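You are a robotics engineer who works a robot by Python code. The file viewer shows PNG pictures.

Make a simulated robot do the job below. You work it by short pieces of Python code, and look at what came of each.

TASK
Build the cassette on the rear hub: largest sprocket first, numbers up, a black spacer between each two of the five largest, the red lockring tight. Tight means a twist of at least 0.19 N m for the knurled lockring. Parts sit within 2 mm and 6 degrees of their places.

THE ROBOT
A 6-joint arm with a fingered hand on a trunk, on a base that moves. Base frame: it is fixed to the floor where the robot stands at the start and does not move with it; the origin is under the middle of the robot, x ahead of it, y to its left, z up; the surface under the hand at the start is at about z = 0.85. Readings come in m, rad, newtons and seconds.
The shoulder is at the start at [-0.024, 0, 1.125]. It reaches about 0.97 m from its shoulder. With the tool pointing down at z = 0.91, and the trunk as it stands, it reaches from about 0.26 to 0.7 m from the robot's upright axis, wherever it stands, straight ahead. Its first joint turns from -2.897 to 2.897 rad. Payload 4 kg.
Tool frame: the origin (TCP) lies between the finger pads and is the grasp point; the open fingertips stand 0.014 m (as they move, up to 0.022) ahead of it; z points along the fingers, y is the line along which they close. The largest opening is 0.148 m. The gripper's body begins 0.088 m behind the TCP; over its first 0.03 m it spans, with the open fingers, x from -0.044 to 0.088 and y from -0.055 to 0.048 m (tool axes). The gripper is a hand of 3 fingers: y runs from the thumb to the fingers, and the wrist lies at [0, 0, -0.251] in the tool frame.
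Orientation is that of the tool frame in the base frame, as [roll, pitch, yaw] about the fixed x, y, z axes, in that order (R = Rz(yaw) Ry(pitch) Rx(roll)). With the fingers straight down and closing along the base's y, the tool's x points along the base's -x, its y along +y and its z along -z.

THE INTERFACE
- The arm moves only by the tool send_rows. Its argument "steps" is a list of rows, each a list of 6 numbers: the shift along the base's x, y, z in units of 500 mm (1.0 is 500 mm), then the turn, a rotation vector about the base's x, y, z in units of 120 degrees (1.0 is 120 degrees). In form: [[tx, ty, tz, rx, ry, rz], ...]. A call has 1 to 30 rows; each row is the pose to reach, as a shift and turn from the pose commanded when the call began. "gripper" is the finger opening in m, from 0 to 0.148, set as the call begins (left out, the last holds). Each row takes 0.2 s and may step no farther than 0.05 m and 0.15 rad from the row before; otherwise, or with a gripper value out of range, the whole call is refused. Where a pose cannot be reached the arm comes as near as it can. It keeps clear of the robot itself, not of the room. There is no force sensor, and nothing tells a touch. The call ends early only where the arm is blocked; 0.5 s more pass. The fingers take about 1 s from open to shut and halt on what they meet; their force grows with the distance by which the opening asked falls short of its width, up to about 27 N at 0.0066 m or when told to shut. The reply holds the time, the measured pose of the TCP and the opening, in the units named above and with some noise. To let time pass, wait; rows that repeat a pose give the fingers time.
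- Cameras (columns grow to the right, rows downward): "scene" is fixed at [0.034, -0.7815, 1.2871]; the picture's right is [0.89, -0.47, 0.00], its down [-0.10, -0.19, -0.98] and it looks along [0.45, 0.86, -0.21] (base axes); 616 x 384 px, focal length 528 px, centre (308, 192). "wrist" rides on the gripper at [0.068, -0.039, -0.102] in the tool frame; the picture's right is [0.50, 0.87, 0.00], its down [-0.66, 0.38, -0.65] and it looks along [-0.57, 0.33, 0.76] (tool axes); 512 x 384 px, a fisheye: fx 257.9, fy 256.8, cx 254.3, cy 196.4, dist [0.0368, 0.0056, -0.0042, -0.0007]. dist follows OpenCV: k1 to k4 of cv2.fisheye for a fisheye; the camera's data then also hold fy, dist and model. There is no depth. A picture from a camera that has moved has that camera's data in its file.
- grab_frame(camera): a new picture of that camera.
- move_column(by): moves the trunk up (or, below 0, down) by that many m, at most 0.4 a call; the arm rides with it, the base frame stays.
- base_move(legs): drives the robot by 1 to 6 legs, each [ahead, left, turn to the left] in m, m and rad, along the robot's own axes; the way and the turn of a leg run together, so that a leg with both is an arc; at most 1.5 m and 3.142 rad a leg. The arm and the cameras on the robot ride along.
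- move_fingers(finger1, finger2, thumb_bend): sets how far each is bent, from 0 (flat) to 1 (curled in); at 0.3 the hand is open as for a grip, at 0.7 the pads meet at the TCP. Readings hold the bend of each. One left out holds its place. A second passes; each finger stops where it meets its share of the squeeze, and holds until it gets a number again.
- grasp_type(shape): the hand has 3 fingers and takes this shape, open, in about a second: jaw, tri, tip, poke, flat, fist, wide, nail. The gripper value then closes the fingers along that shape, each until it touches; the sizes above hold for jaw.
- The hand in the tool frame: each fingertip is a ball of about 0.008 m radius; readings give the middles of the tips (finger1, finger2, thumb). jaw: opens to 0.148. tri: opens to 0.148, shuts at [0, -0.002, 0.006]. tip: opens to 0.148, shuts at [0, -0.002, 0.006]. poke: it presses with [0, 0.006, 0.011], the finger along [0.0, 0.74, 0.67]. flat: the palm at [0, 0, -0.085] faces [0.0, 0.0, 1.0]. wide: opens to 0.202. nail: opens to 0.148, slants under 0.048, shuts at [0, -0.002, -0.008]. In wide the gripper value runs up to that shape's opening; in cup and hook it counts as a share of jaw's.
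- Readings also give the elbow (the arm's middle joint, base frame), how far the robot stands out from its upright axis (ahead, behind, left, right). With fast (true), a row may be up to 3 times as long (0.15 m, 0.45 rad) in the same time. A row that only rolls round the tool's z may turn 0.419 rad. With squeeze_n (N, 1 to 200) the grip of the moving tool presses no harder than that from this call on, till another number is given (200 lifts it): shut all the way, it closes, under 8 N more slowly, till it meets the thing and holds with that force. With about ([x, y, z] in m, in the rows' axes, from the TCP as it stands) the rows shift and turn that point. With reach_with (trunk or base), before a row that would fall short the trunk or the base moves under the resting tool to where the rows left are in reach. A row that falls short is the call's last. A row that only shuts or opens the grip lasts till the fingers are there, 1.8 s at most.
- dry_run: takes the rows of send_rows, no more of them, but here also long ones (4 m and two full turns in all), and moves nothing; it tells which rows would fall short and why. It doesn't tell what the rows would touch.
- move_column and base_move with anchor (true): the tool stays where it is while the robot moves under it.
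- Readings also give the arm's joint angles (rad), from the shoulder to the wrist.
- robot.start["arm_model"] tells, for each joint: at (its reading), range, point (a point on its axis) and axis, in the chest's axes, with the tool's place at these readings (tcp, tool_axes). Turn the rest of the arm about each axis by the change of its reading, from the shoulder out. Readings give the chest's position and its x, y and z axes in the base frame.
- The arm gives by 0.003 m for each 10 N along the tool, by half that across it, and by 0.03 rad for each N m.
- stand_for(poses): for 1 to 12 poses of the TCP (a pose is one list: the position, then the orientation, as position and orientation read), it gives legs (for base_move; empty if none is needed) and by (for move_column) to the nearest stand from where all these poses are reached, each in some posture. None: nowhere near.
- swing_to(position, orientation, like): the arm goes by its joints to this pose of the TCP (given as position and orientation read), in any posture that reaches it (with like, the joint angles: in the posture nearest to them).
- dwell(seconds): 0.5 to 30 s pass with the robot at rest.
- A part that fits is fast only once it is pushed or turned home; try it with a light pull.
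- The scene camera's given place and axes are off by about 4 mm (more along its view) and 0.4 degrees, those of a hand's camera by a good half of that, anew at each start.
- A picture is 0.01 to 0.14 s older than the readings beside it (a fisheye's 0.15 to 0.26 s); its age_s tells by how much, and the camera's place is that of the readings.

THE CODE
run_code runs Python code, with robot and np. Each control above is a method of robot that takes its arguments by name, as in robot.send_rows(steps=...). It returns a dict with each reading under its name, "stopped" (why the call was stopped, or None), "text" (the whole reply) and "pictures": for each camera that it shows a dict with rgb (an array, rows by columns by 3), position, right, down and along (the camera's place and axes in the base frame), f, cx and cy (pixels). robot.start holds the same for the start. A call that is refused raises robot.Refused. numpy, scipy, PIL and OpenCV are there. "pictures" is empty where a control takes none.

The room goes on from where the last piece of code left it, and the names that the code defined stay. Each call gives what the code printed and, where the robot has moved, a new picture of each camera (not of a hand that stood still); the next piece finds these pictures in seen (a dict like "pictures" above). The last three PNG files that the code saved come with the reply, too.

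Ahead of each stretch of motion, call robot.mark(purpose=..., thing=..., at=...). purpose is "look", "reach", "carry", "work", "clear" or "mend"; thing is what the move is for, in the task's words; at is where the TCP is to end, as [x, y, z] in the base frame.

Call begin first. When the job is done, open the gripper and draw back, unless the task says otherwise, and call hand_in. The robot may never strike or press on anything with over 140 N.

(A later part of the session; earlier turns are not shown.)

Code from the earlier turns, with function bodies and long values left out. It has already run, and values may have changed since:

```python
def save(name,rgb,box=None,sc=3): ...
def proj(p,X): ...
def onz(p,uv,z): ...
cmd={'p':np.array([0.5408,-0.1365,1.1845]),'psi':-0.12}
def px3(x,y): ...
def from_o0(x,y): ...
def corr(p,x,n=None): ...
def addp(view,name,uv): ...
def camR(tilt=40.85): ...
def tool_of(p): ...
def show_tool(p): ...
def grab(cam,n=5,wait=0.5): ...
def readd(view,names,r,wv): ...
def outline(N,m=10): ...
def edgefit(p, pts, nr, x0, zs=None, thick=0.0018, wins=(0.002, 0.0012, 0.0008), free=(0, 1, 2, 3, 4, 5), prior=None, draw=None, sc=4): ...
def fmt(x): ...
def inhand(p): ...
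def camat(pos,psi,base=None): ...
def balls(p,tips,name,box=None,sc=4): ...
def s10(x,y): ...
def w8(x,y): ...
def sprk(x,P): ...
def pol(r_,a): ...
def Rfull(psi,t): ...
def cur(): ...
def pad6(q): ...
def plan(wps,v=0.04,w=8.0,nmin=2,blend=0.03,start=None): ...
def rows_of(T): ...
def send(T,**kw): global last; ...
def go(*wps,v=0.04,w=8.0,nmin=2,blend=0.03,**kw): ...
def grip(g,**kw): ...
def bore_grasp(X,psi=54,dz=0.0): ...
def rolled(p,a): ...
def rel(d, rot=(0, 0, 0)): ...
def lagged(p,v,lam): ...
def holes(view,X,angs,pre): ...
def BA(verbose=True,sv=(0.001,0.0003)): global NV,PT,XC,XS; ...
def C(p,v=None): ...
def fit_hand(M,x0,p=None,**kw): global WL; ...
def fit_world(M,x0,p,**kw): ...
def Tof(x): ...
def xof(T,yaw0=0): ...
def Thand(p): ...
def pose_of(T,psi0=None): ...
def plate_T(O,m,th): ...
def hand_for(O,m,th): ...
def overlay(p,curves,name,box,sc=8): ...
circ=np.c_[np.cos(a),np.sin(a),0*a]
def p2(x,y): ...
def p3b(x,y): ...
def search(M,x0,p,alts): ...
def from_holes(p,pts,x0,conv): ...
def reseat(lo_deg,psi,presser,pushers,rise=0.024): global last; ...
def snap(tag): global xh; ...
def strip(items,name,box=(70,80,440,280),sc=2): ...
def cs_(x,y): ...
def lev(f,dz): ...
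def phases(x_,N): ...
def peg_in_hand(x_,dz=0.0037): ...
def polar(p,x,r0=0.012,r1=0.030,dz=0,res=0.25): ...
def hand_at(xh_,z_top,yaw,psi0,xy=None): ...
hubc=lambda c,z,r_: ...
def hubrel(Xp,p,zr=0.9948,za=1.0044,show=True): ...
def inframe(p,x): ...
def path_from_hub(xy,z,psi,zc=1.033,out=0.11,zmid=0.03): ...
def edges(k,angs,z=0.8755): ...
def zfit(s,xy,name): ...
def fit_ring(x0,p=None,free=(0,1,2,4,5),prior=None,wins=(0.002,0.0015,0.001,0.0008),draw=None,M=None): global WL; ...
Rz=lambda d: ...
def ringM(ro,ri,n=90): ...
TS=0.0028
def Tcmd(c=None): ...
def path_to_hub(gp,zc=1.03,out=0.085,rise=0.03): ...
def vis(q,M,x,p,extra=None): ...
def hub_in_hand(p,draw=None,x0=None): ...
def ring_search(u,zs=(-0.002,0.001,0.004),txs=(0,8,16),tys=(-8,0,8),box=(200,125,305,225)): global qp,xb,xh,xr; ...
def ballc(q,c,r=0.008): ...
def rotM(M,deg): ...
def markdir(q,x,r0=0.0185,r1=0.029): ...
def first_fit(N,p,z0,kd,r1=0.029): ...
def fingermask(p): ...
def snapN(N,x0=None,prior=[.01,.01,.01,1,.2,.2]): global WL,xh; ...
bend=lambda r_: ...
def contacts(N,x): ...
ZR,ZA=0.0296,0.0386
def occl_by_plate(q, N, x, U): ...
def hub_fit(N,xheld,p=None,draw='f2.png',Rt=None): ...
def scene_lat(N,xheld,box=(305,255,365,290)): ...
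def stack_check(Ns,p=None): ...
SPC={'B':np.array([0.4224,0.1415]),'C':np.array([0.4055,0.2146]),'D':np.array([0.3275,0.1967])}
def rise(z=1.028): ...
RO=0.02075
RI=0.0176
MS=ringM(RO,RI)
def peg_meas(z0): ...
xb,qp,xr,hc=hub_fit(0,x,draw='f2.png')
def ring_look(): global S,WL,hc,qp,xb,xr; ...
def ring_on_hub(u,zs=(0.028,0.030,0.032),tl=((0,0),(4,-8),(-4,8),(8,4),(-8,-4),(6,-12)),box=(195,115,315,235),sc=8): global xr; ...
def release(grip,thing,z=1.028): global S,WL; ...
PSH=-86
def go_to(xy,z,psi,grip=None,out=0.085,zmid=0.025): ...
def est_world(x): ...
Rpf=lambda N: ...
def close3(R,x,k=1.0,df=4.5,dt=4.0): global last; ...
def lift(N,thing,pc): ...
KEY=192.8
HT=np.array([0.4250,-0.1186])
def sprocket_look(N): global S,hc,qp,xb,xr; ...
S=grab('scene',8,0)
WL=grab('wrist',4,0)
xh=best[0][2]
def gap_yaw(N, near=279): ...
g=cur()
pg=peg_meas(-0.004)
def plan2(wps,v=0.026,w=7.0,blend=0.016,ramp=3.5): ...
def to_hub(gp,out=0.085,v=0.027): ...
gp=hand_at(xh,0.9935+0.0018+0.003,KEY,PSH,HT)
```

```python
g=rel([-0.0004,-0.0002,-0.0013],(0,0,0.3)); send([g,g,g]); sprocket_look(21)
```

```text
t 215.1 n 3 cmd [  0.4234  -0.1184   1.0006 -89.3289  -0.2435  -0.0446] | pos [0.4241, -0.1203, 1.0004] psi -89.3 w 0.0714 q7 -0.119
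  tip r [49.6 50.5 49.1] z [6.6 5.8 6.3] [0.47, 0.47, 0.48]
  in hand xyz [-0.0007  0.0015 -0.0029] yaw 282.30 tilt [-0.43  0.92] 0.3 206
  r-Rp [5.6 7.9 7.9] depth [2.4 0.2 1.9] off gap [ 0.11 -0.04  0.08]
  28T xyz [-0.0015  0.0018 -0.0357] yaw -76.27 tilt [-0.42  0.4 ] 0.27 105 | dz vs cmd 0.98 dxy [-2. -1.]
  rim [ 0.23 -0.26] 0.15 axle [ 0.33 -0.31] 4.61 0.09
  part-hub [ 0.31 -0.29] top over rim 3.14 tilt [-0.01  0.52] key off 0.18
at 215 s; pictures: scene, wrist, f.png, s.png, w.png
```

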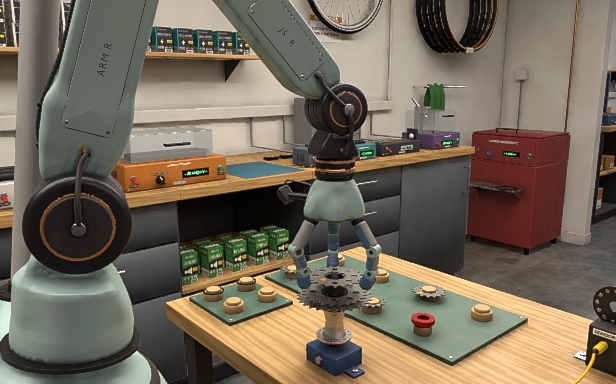

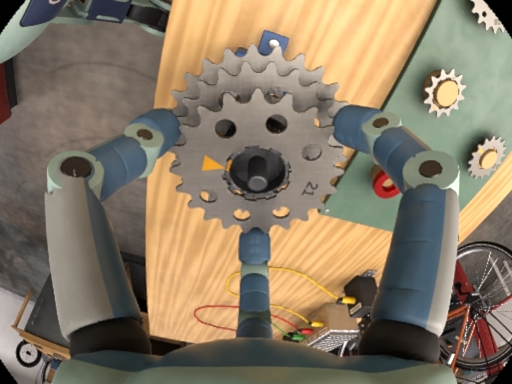

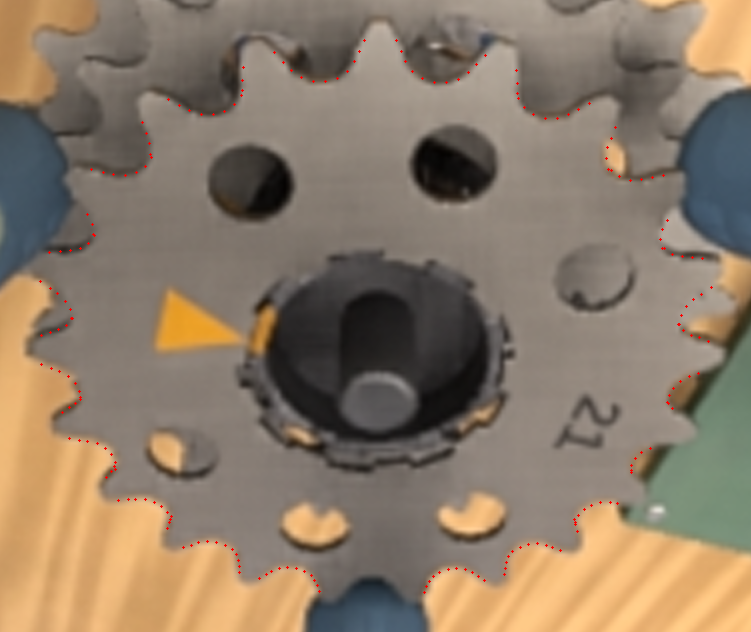

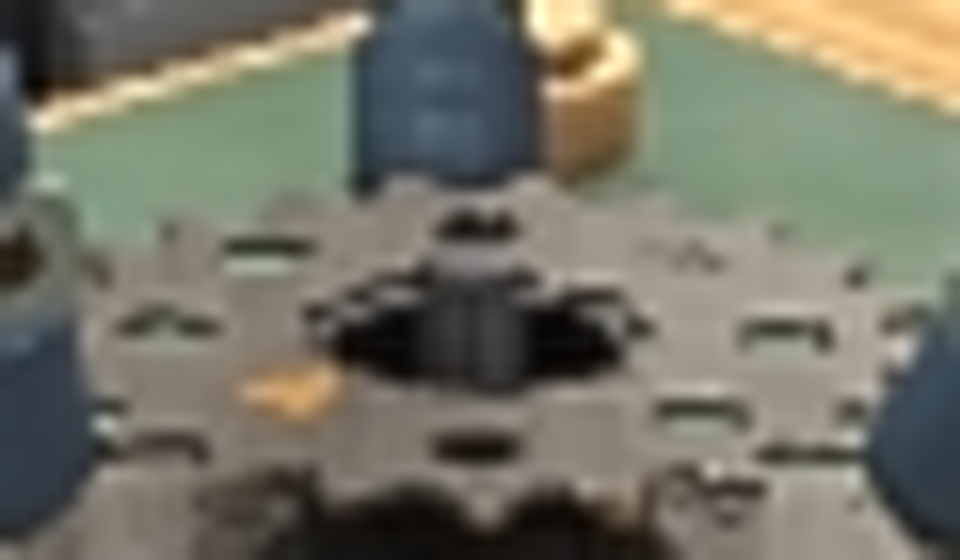

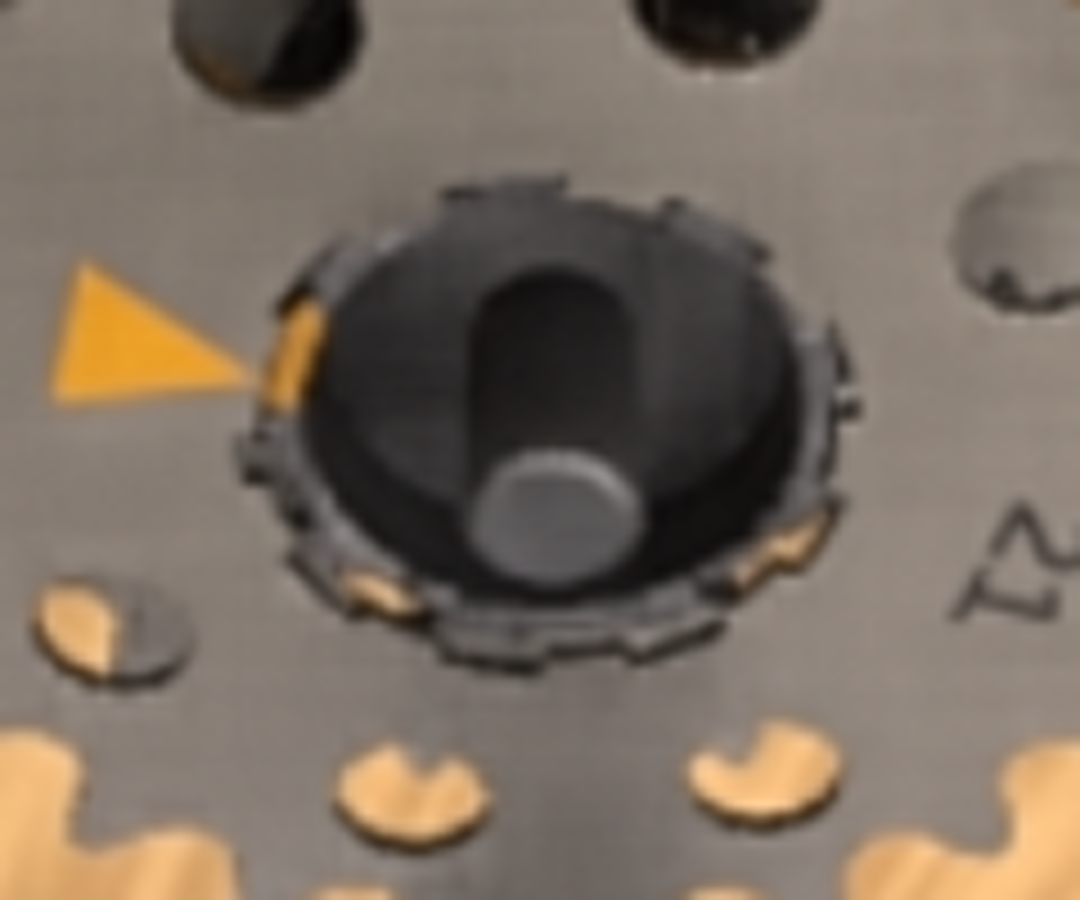

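```python
g=rel([-0.0003,0.0001,0])
send([g+[0,0,-z,0,0,0] for z in (0.0003,0.001,0.0018,0.0026,0.0034,0.0034)]); sprocket_look(21)
```

```text
t 216.4 n 6 cmd [  0.4235  -0.1181   0.9972 -89.3289  -0.2435  -0.0446] | pos [0.4244, -0.1188, 0.9983] psi -89.3 w 0.0714 q7 -0.115
  tip r [49.6 50.5 49.1] z [6.6 5.8 6.3] [0.47, 0.47, 0.48]
  in hand xyz [-0.0006  0.0014 -0.0034] yaw 282.08 tilt [-0.46  0.39] 0.24 206
  r-Rp [5.8 7.7 7.9] depth [1.5 0.1 1.5] off gap [ 0.13 -0.02  0.08]
  28T xyz [-0.0007  0.0017 -0.0328] yaw -76.16 tilt [-0.39  0.43] 0.3 101 | dz vs cmd 0.49 dxy [-1.51 -0.94]
  rim [ 0.09 -0.42] 0.1 axle [ 0.26 -0.4 ] 4.63 0.07
  part-hub [-0.21 -0.09] top over rim -0.23 tilt [-0.07 -0.04] key off -0.17
at 216 s; pictures: scene, wrist, f.png, s.png, w.png
```

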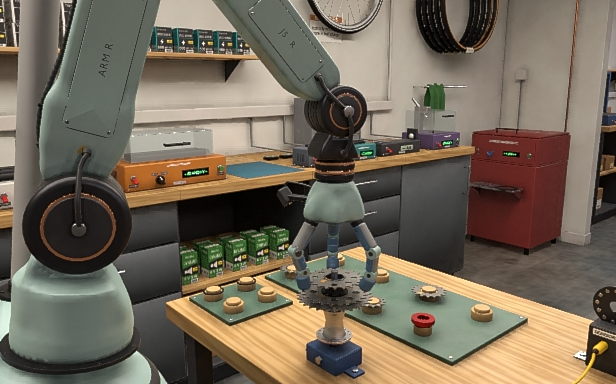

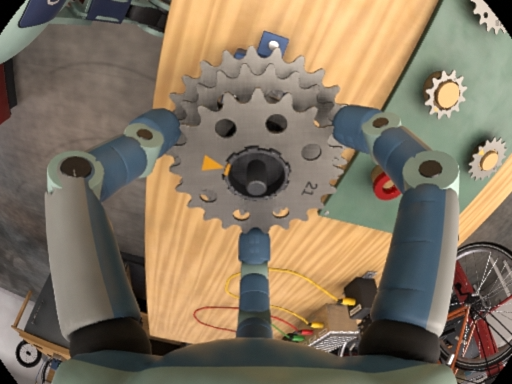

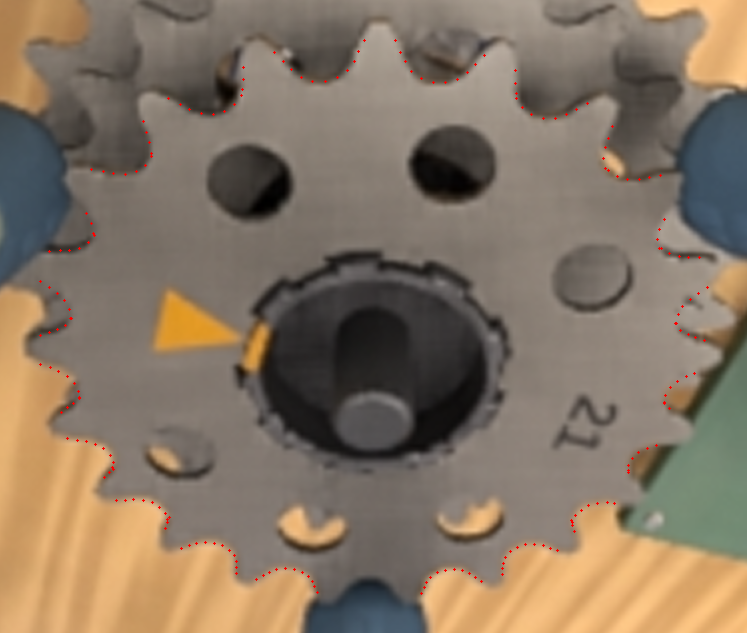

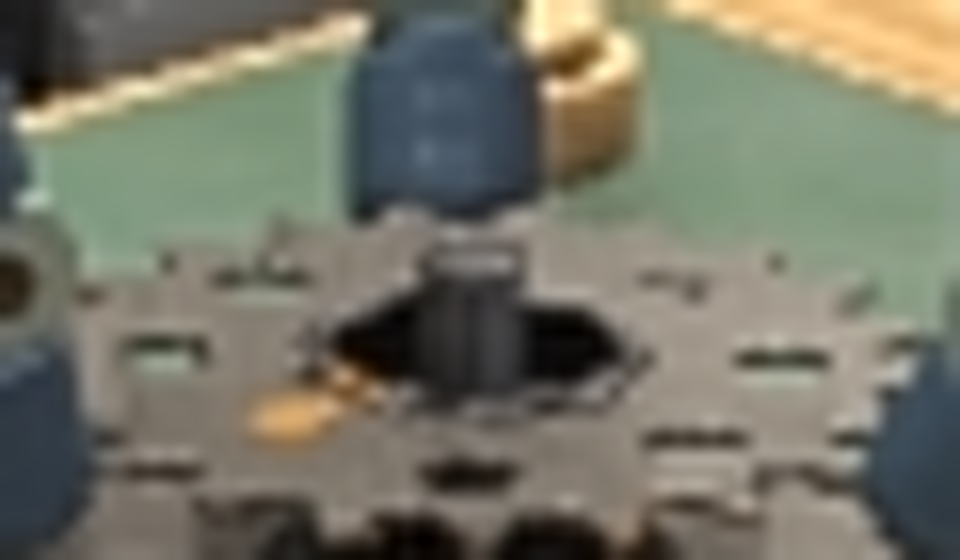

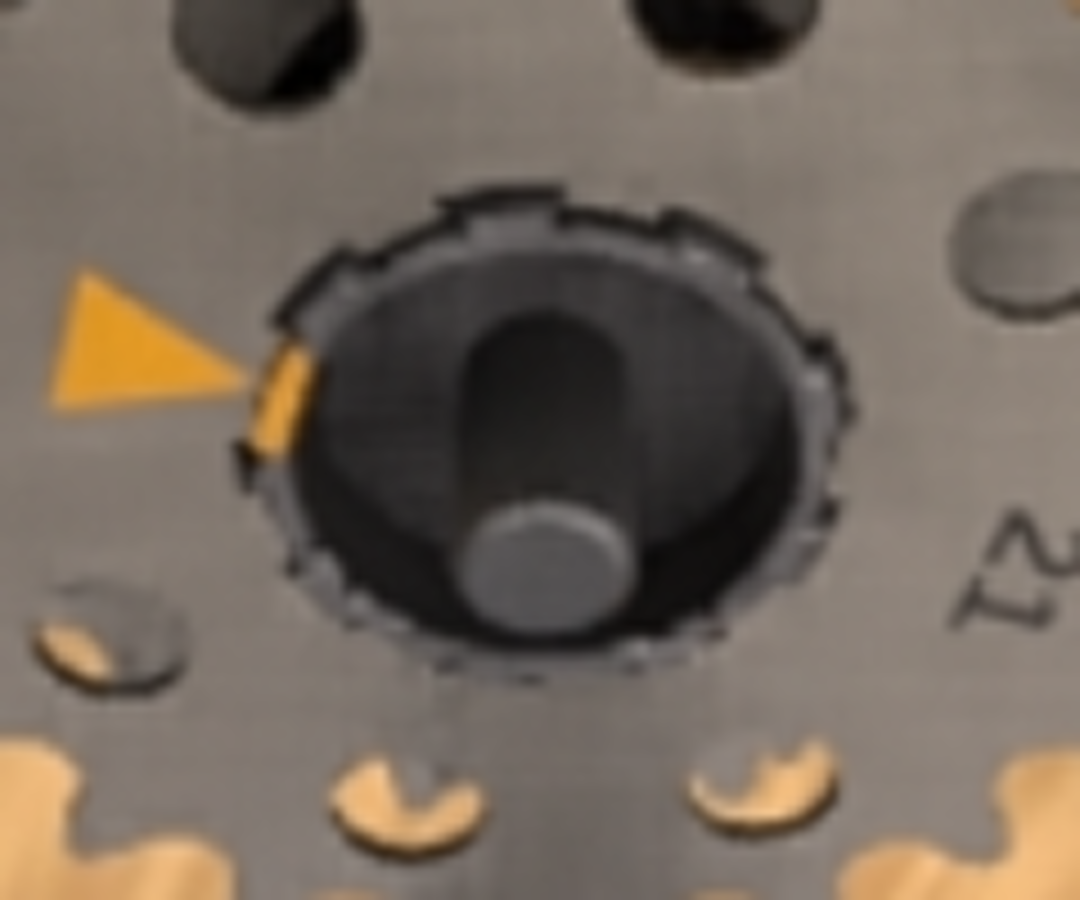

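```python
g=cur(); g[2]=0.9855
robot.mark(purpose='carry',thing='21T sprocket',at=[float(v) for v in g[:3]])
send([g+[0,0,z,0,0,0] for z in (0.009,0.005,0.002,0)])
release(0.106,'21T sprocket')
xb,qp=stack_check([(24,0.0046),(21,0.0093)])
```

```text
t 217.6 n 4 cmd [  0.4235  -0.1181   0.9855 -89.3289  -0.2435  -0.0446] | pos [0.4237, -0.1179, 0.9854] psi -89.3 w 0.0715 q7 -0.117
  tip r [51.  51.8 49.1] z [6.8 6.3 6.3] [0.47, 0.47, 0.48]
t 219.9 n 5 cmd [  0.4262  -0.1189   1.028  -89.3289   0.       0.    ] | pos [0.4264, -0.1192, 1.0279] psi -89.24 w 0.1045 q7 -0.129
  tip r [60.7 60.3 60.9] z [6.  6.5 5.6] [0.41, 0.42, 0.42]
  28T xyz [-0.0004 -0.002  -0.0628] yaw -76.48 tilt [-0.37  0.04] 0.26 298
   24 xyz [0.0005 0.0003 0.0044] yaw 281.65 tilt [-0.19 -0.18] 0.21 248 key 192.32
   21 xyz [0.0005 0.0002 0.0093] yaw 281.45 tilt [-0.01  0.23] 0.14 220 key 192.12
at 220 s; pictures: scene, wrist, w.png, s.png, f.png
```

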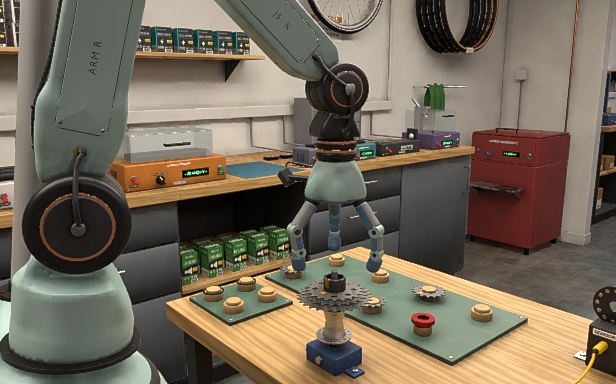

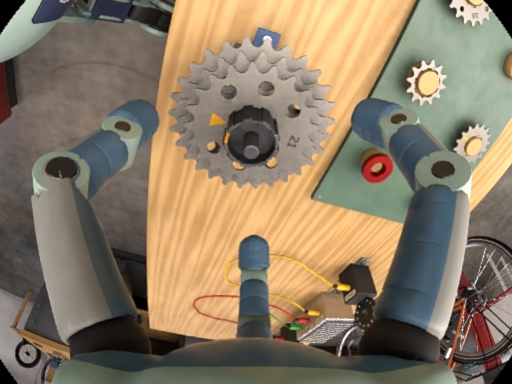

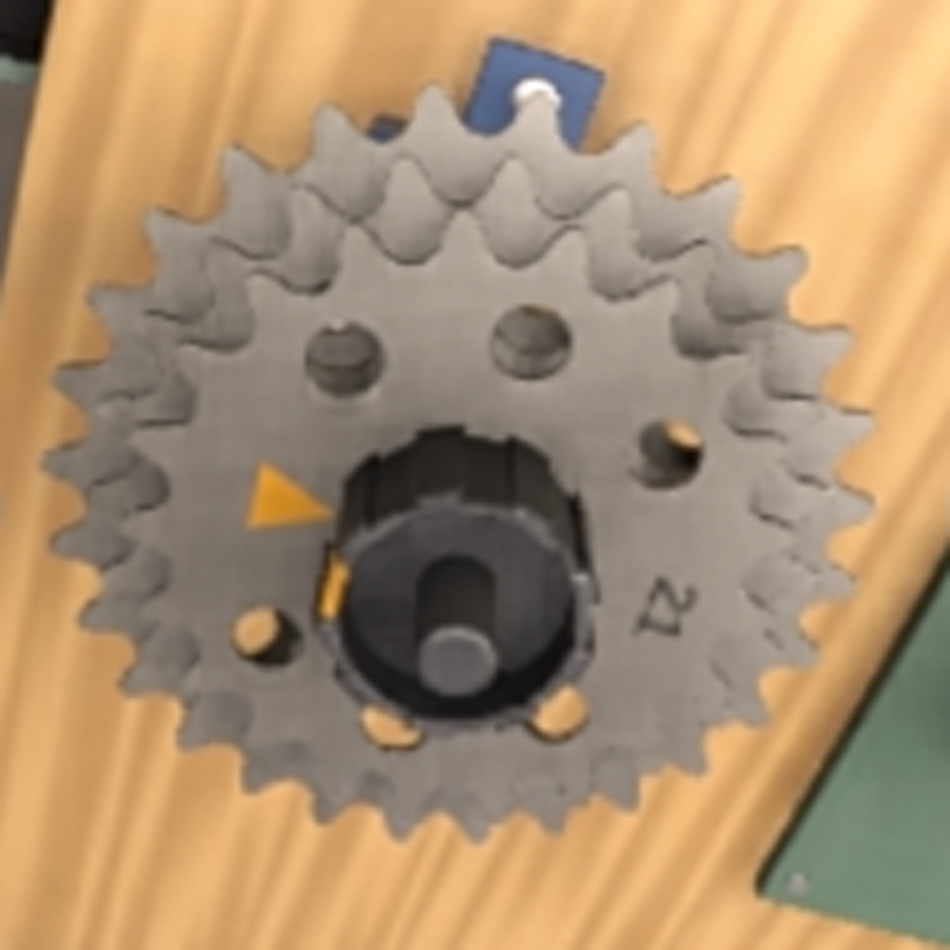

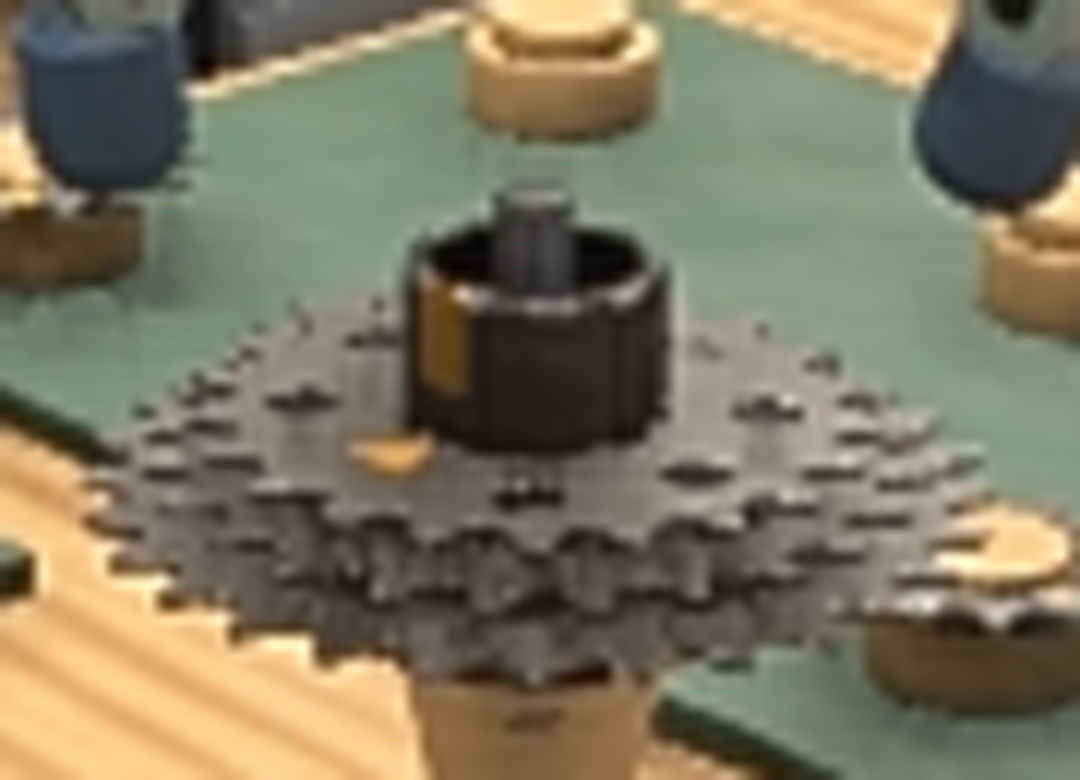

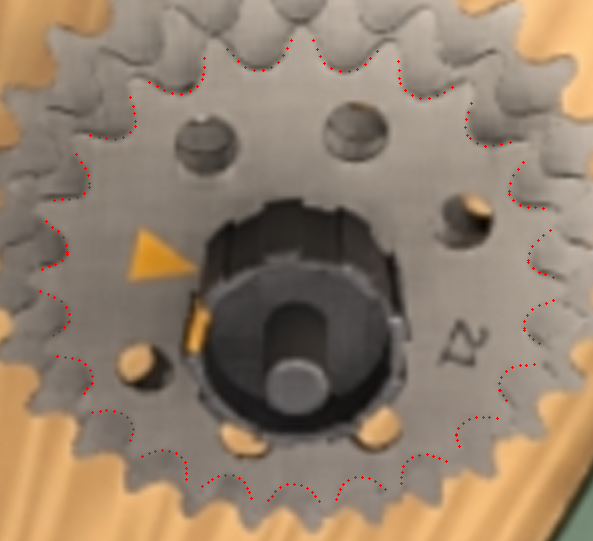

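```python
def fetch_spacer(k):
    global WL,pg
    robot.mark(purpose='reach',thing='black spacer',at=[float(SPC[k][0]),float(SPC[k][1]),0.878])
    go_to(SPC[k],0.897,cmd['psi'],0.056)
    WL=grab('wrist',4,0); pg=peg_meas(-0.0185)
    w=est_world(pg); print('  peg world',w.round(4)); 
    g=np.r_[w[:2],0.8778,cmd['psi'],0,0]
    send([g+[0,0,dz,0,0,0] for dz in (0.013,0.006,0.002,0,0,0)],squeeze_n=4)
    WL=grab('wrist',4,0); pg=peg_meas(0.001)
    save('w.png',WL['rgb'],(170,100,340,260),6)
fetch_spacer('C')
```

```text
t 222.8 n 14 cmd [  0.4055   0.2146   0.897  -89.3289   0.       0.    ] | pos [0.4059, 0.2131, 0.8985] psi -89.24 w 0.0566 q7 0.873
  tip r [35.8 35.4 35.9] z [5.7 6.7 5.6] [0.55, 0.55, 0.54]
  peg in hand [-1.59 -0.47] z -17.99 13.98 0.07
  peg world [0.4056 0.215  0.8796]
t 224.1 n 6 cmd [  0.4056   0.215    0.8778 -89.3289   0.       0.    ] | pos [0.4069, 0.2151, 0.8782] psi -89.24 w 0.0566 q7 0.883
  tip r [35.8 35.4 35.9] z [5.7 6.7 5.6] [0.55, 0.55, 0.54]
  peg in hand [-1.26 -0.82] z 2.56 13.98 0.1
at 224 s; pictures: scene, wrist, w.png
```

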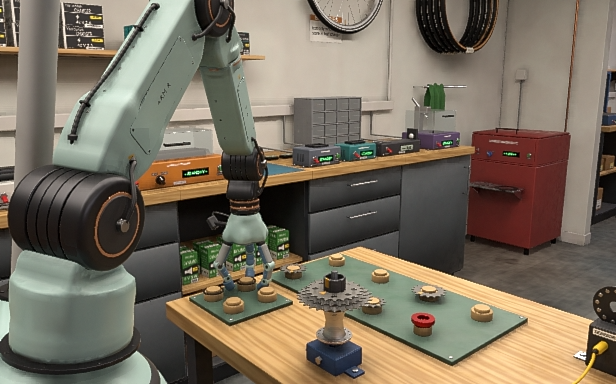

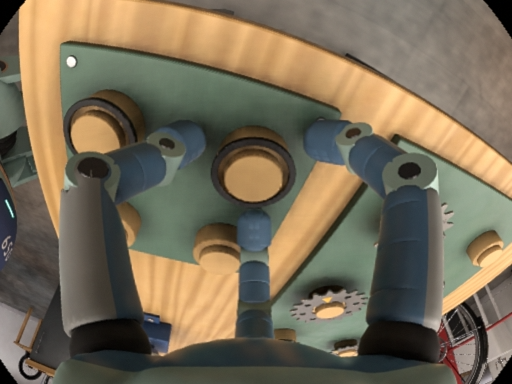

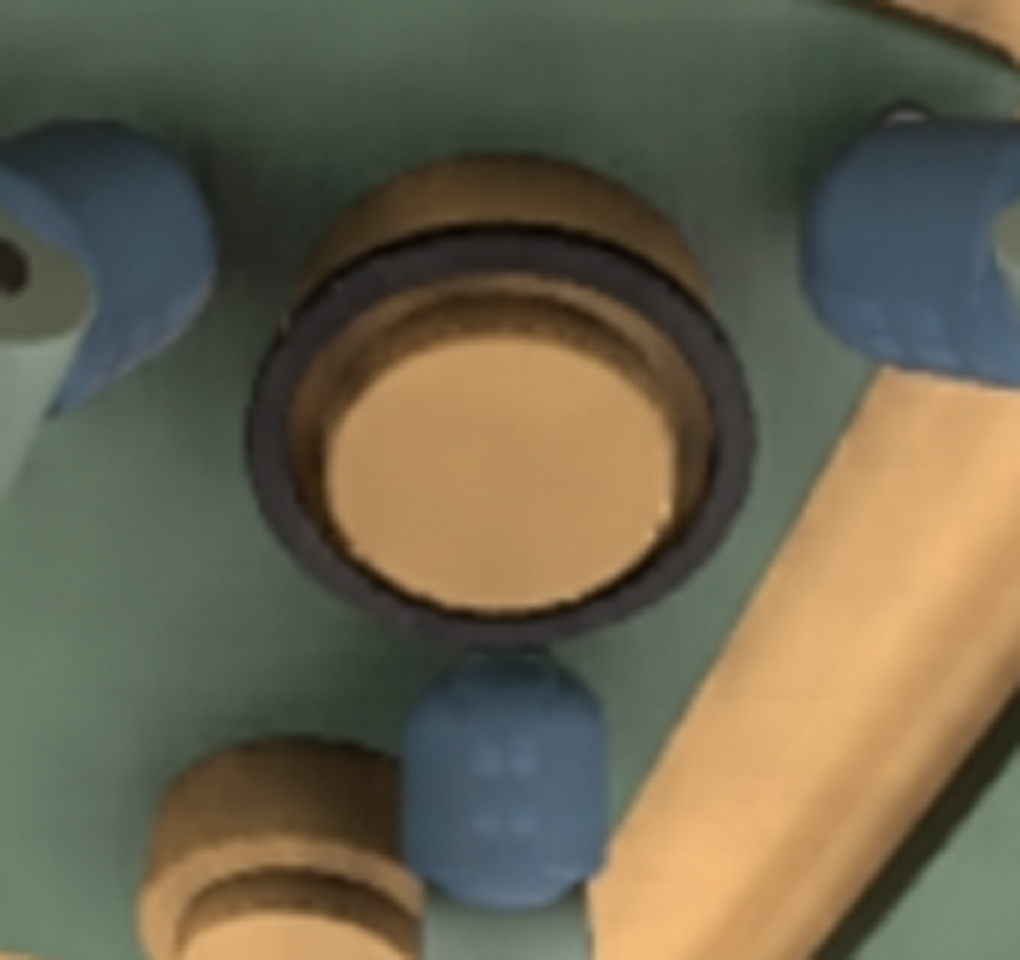

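```python
g=rel([-0.0006,-0.0004,0.001]); send([g,g])
close3(20.75,[0,0],0,df=5.85,dt=6.05)
WL=grab('wrist',4,0); pg=peg_meas(0.0015); W_pre=WL
x_pre=fit_ring([0,0,pg[2]-0.0029,0,0,0],WL,wins=(0.002,0.0015,0.001),free=(0,1))
g=cur(); robot.mark(purpose='carry',thing='black spacer',at=[float(HT[0]),float(HT[1]),0.997])
send([g]+[g+[0,0,z,0,0,0] for z in (0.0015,0.004,0.008,0.012,0.012)])
x=fit_ring(x_pre,draw='f.png',wins=(0.002,0.0015,0.001),prior=[.01,.01,.003,1,.1,.1])
x2=fit_ring(x_pre,WL,wins=(0.002,0.0015,0.001),free=(0,1))
save('w.png',WL['rgb'],(170,100,340,260),6)
```

```text
t 224.6 n 2 cmd [  0.4052   0.2156   0.8788 -89.3289   0.       0.    ] | pos [0.4078, 0.2141, 0.8786] psi -89.24 w 0.0566 q7 0.887
  tip r [35.8 35.4 35.9] z [5.7 6.7 5.6] [0.55, 0.55, 0.54]
t 225.7 asked [26.6 26.6 26.8] tip r [29.6 28.3 28. ] [0.58, 0.59, 0.59]
  peg in hand [-0.81  0.24] z 1.33 13.98 0.1
  ring in hand xyz [-0.0008  0.0001 -0.0016] yaw 0.00 tilt [0. 0.] 0.23 132
t 227.1 n 6 cmd [  0.4052   0.2156   0.8908 -89.3289   0.       0.    ] | pos [0.4052, 0.2148, 0.891] psi -89.24 w 0.0349 q7 0.881
  tip r [29.6 28.3 28. ] z [5.3 5.7 6.3] [0.59, 0.59, 0.59]
  ring in hand xyz [-0.0007  0.0003 -0.0018] yaw 0.00 tilt [ 0.33 -0.36] 0.16 135
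  ring in hand xyz [-0.0008  0.0003 -0.0016] yaw 0.00 tilt [0. 0.] 0.17 135
at 227 s; pictures: scene, wrist, f.png, w.png
```

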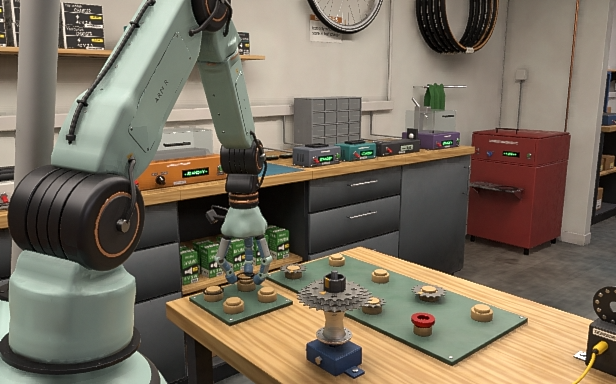

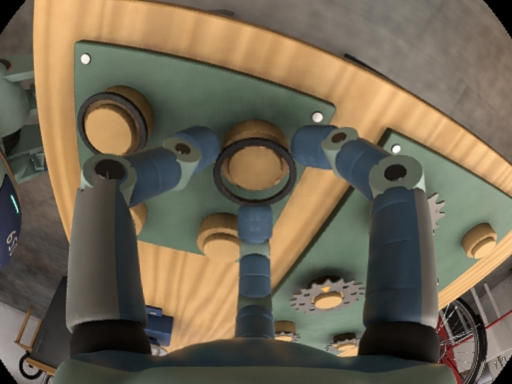

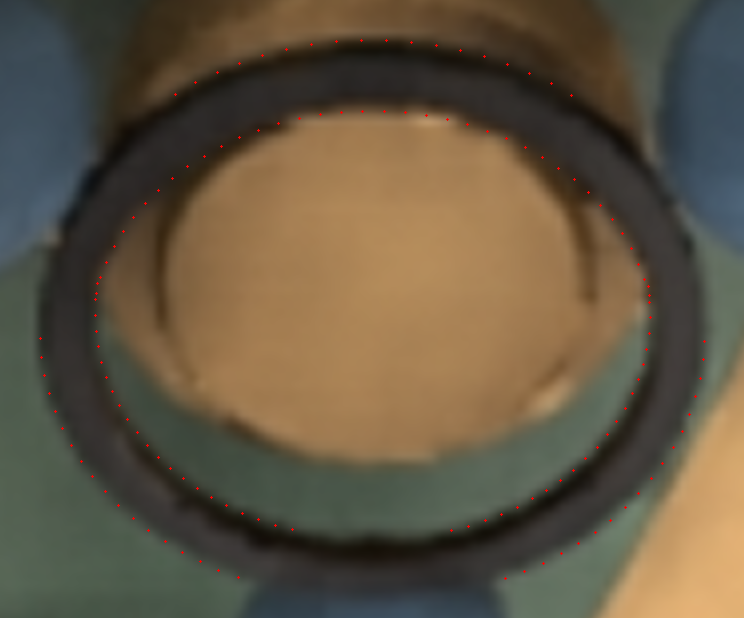

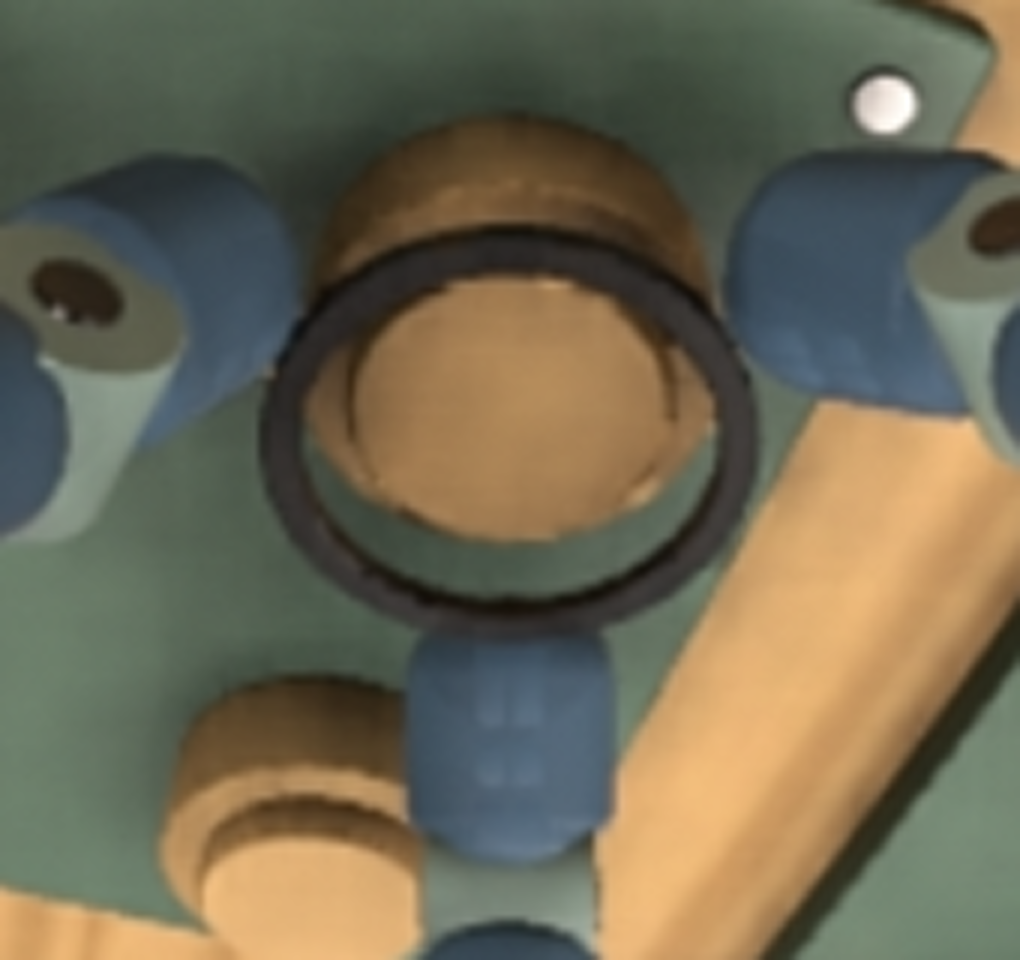

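```python
xh=np.array([-0.00075,0.0003,-0.0017,0,0.002,-0.003]); xh_ring=xh.copy(); W_ring=WL
def ring_look():
    global WL,xb,qp,xr,hc,S
    WL=grab('wrist',4,0)
    x=fit_ring(xh,WL,wins=(0.001,0.0008),free=(0,1))
    xb,qp,xr,hc=hub_fit(0,xh,draw=None); S=scene_lat(0,xh)
    overlay(inhand(WL),[(sprk(xh,circ*RO),(255,0,0)),(sprk(xh,circ*RI),(255,0,0))],'w.png',np.array([195,120,315,230]),9)
HT=np.array([0.4250,-0.1181])
gp=hand_at(xh,0.9935+0.0028+0.0028,cmd['psi'],cmd['psi'],HT); print(gp)
robot.mark(purpose='carry',thing='black spacer',at=[float(v) for v in gp[:3]])
to_hub(gp,v=0.032); ring_look()
```

```text
[  0.42471226  -0.11885852   1.00079834 -89.32886975   0.17053332
   0.11659704]
[[  0.4052   0.2156   0.8941 -89.3289]
 [  0.4052   0.2156   0.9041 -89.3289]
 [  0.4055   0.2101   0.9193 -89.3289]
 [  0.4067   0.1897   0.9303 -89.3289]
 [  0.4083   0.1624   0.9425 -89.3289]
 [  0.4212  -0.0593   1.03   -89.3289]
 [  0.423   -0.0893   1.03   -89.3289]
 [  0.4243  -0.1124   1.0283 -89.3289]
 [  0.4247  -0.1189   1.0141 -89.3289]
 [  0.4247  -0.1189   1.0041 -89.3289]
 [  0.4247  -0.1189   1.0008 -89.3289]]
t 231.2 n 20 cmd [  0.4247  -0.1189   1.0008 -89.3289   0.1705   0.1166] | pos [0.4253, -0.1201, 1.0008] psi -89.24 w 0.0349 q7 -0.134
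  tip r [29.6 28.3 28. ] z [5.3 5.7 6.3] [0.59, 0.59, 0.59]
  ring in hand xyz [-0.0012  0.0007 -0.0017] yaw 0.00 tilt [ 0.11 -0.17] 0.45 136
  28T xyz [-0.0008  0.0002 -0.036 ] yaw -76.40 tilt [0.16 0.44] 0.26 230 | dz vs cmd 0.88 dxy [-1.01 -1.36]
  rim [-0.63 -0.16] 0.09 axle [-0.43  0.16] 4.6 0.07
  part-hub [0.31 0.18] top over rim 4.71 tilt [-0.04 -0.61] key off 78.0
at 231 s; pictures: scene, wrist, s.png, w.png
```

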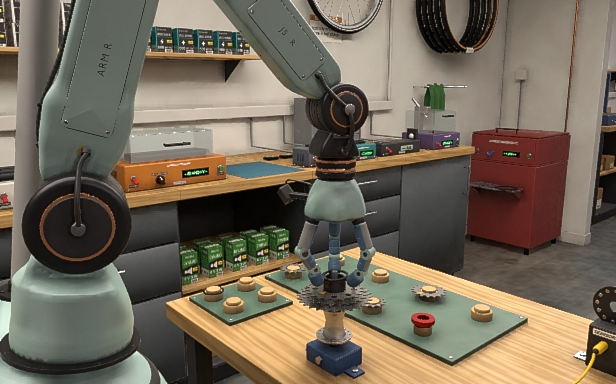

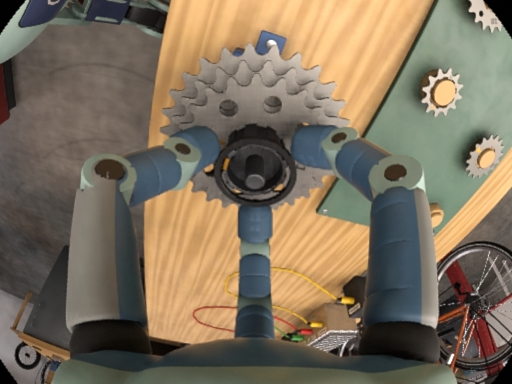

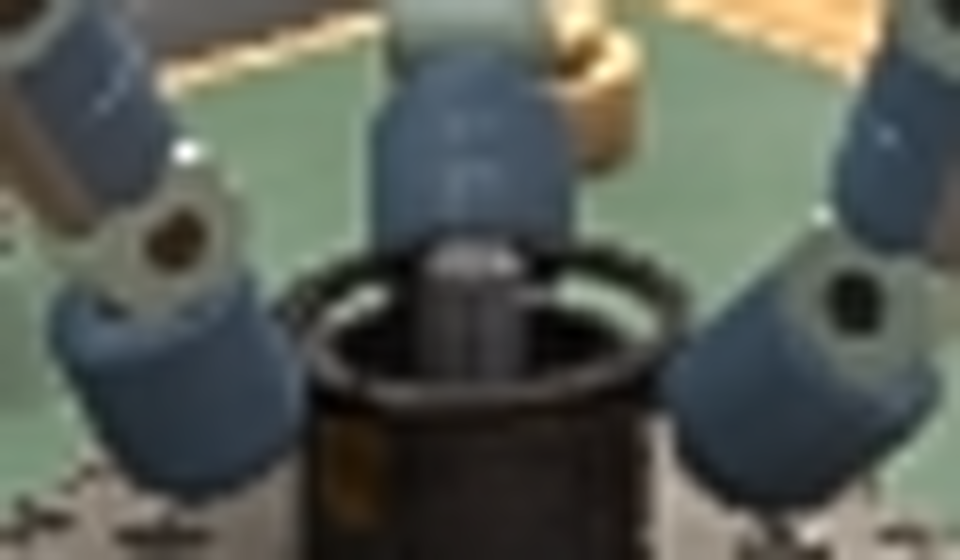

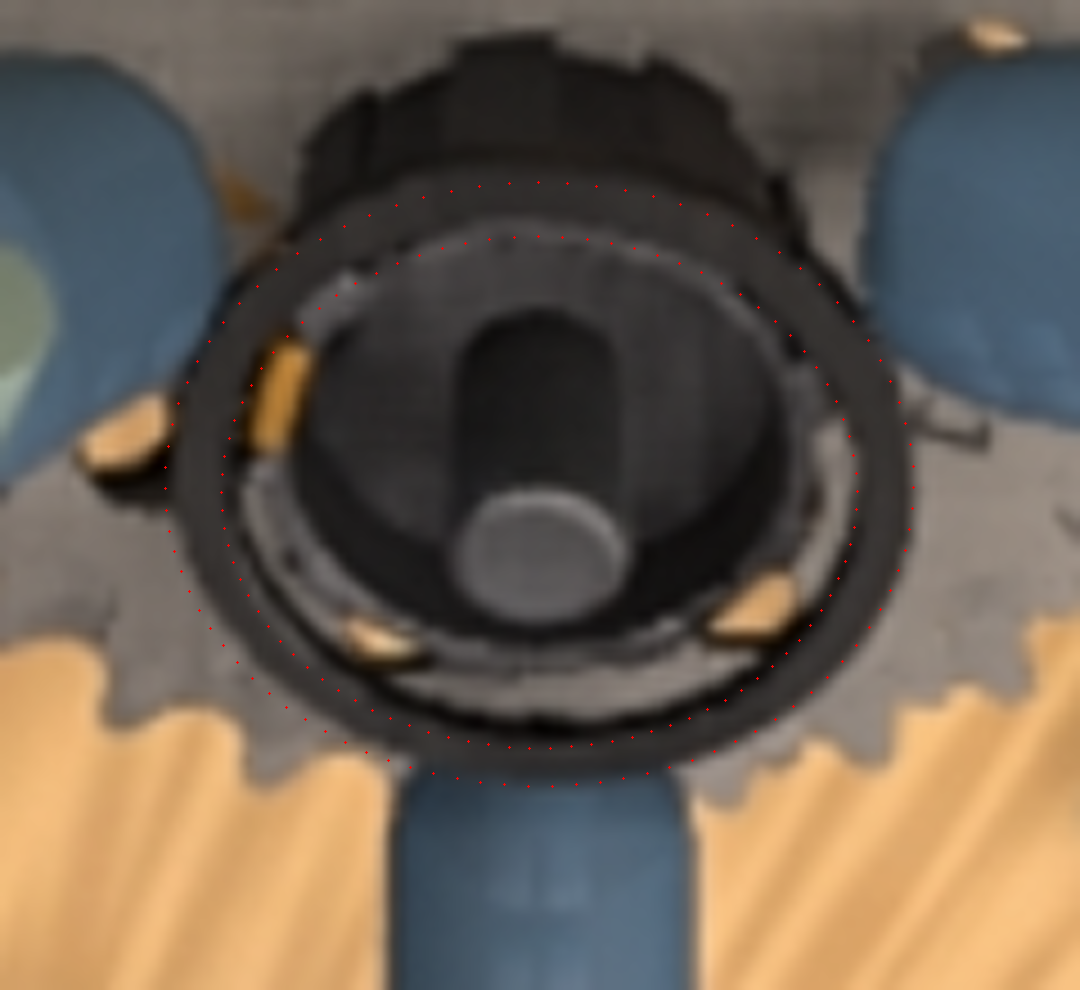

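```python
q=inhand(WL)
for z0,tx in((-0.0017,0),(-0.003,3),(-0.004,5)):
    x0=xh.copy(); x0[4]=np.radians(tx); x0[:3]=onz(q,proj(q,xh[None,:3])[0]+[0.6,-1.1],z0)
    x,e,n=edgefit(q,*MS,x0,thick=TS,wins=(0.0012,0.001,0.0008),free=(0,1,2,4,5),draw='f.png',sc=8); print(fmt(x),round(e,2),n)
    xr=xof(np.linalg.inv(Tof(np.r_[xb[:3],0,xb[4:]]))@Tof(x)); print('   bottom centre - hub',((sprk(xr,np.array([0,0,-TS]))-[hc[0],hc[1],ZR])*1e3).round(2))
overlay(q,[(sprk(x,circ*RO),(255,0,0)),(sprk(x,circ*RI),(255,0,0))],'w.png',np.array([195,120,315,230]),9)
```

```text
xyz [ 0.0003  0.0011 -0.0035] yaw 0.00 tilt [2.73 0.08] 0.25 135
   bottom centre - hub [1.37 1.14 0.12]
xyz [ 0.0003  0.0012 -0.0035] yaw 0.00 tilt [2.69 0.11] 0.25 135
   bottom centre - hub [1.39 1.16 0.1 ]
xyz [ 0.0003  0.0012 -0.0035] yaw 0.00 tilt [2.69 0.11] 0.25 135
   bottom centre - hub [1.39 1.16 0.1 ]
at 231 s; pictures: f.png, w.png
```

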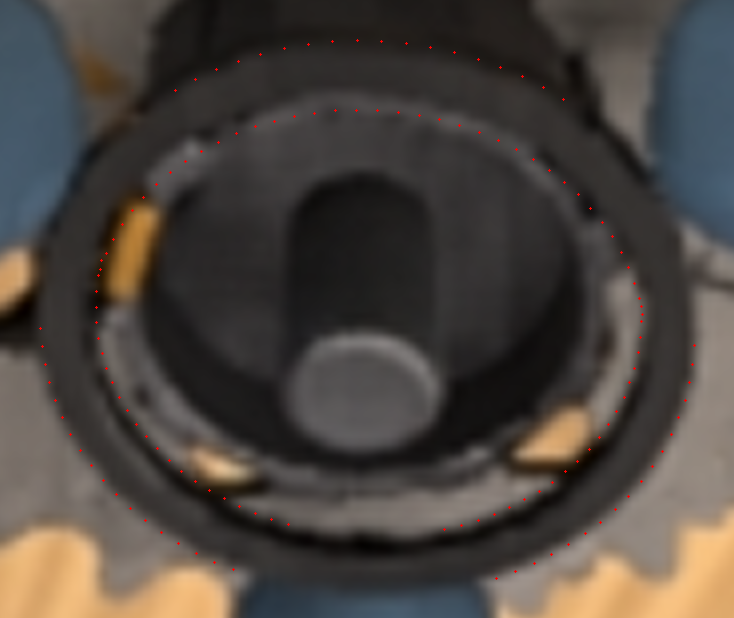

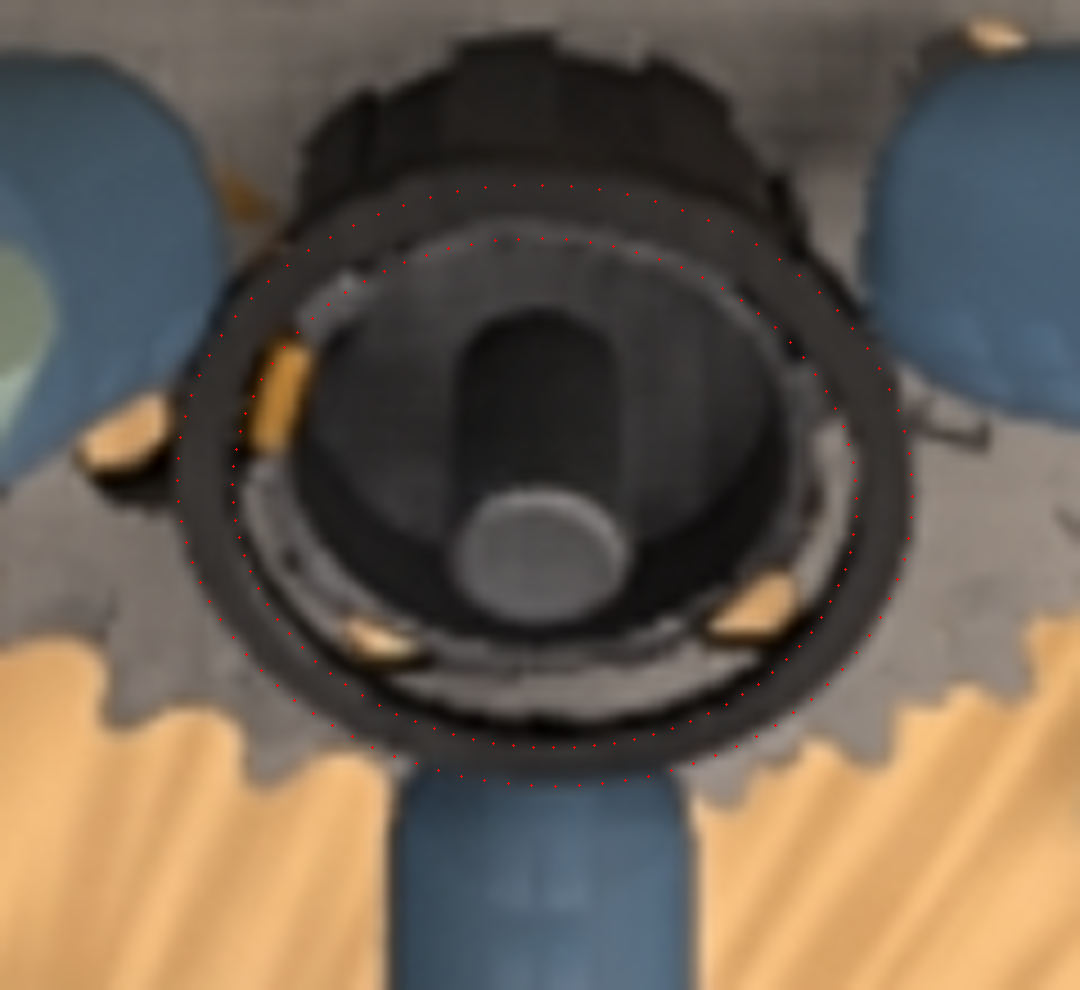

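```python
g=rel([-0.00043,-0.00025,0])
send([g+[0,0,-z,0,0,0] for z in (0.0004,0.0012,0.002,0.0028,0.0036,0.0044,0.0044)]); ring_look()
```

```text
t 232.7 n 7 cmd [  0.4245  -0.1184   0.9964 -89.3289   0.1705   0.1166] | pos [0.4256, -0.1193, 0.9963] psi -89.24 w 0.0349 q7 -0.133
  tip r [29.6 28.3 28. ] z [5.3 5.7 6.3] [0.59, 0.59, 0.59]
  ring in hand xyz [-0.001   0.0007 -0.0017] yaw 0.00 tilt [ 0.11 -0.17] 0.65 122
  28T xyz [-0.0004 -0.0001 -0.0323] yaw -76.53 tilt [-0.13  0.21] 0.31 225 | dz vs cmd 0.23 dxy [-1.01 -1.91]
  rim [-0.33  0.04] 0.11 axle [-0.18  0.09] 4.6 0.06
  part-hub [-0.23  0.26] top over rim 0.96 tilt [ 0.24 -0.39] key off 78.13
at 233 s; pictures: scene, wrist, s.png, w.png
```

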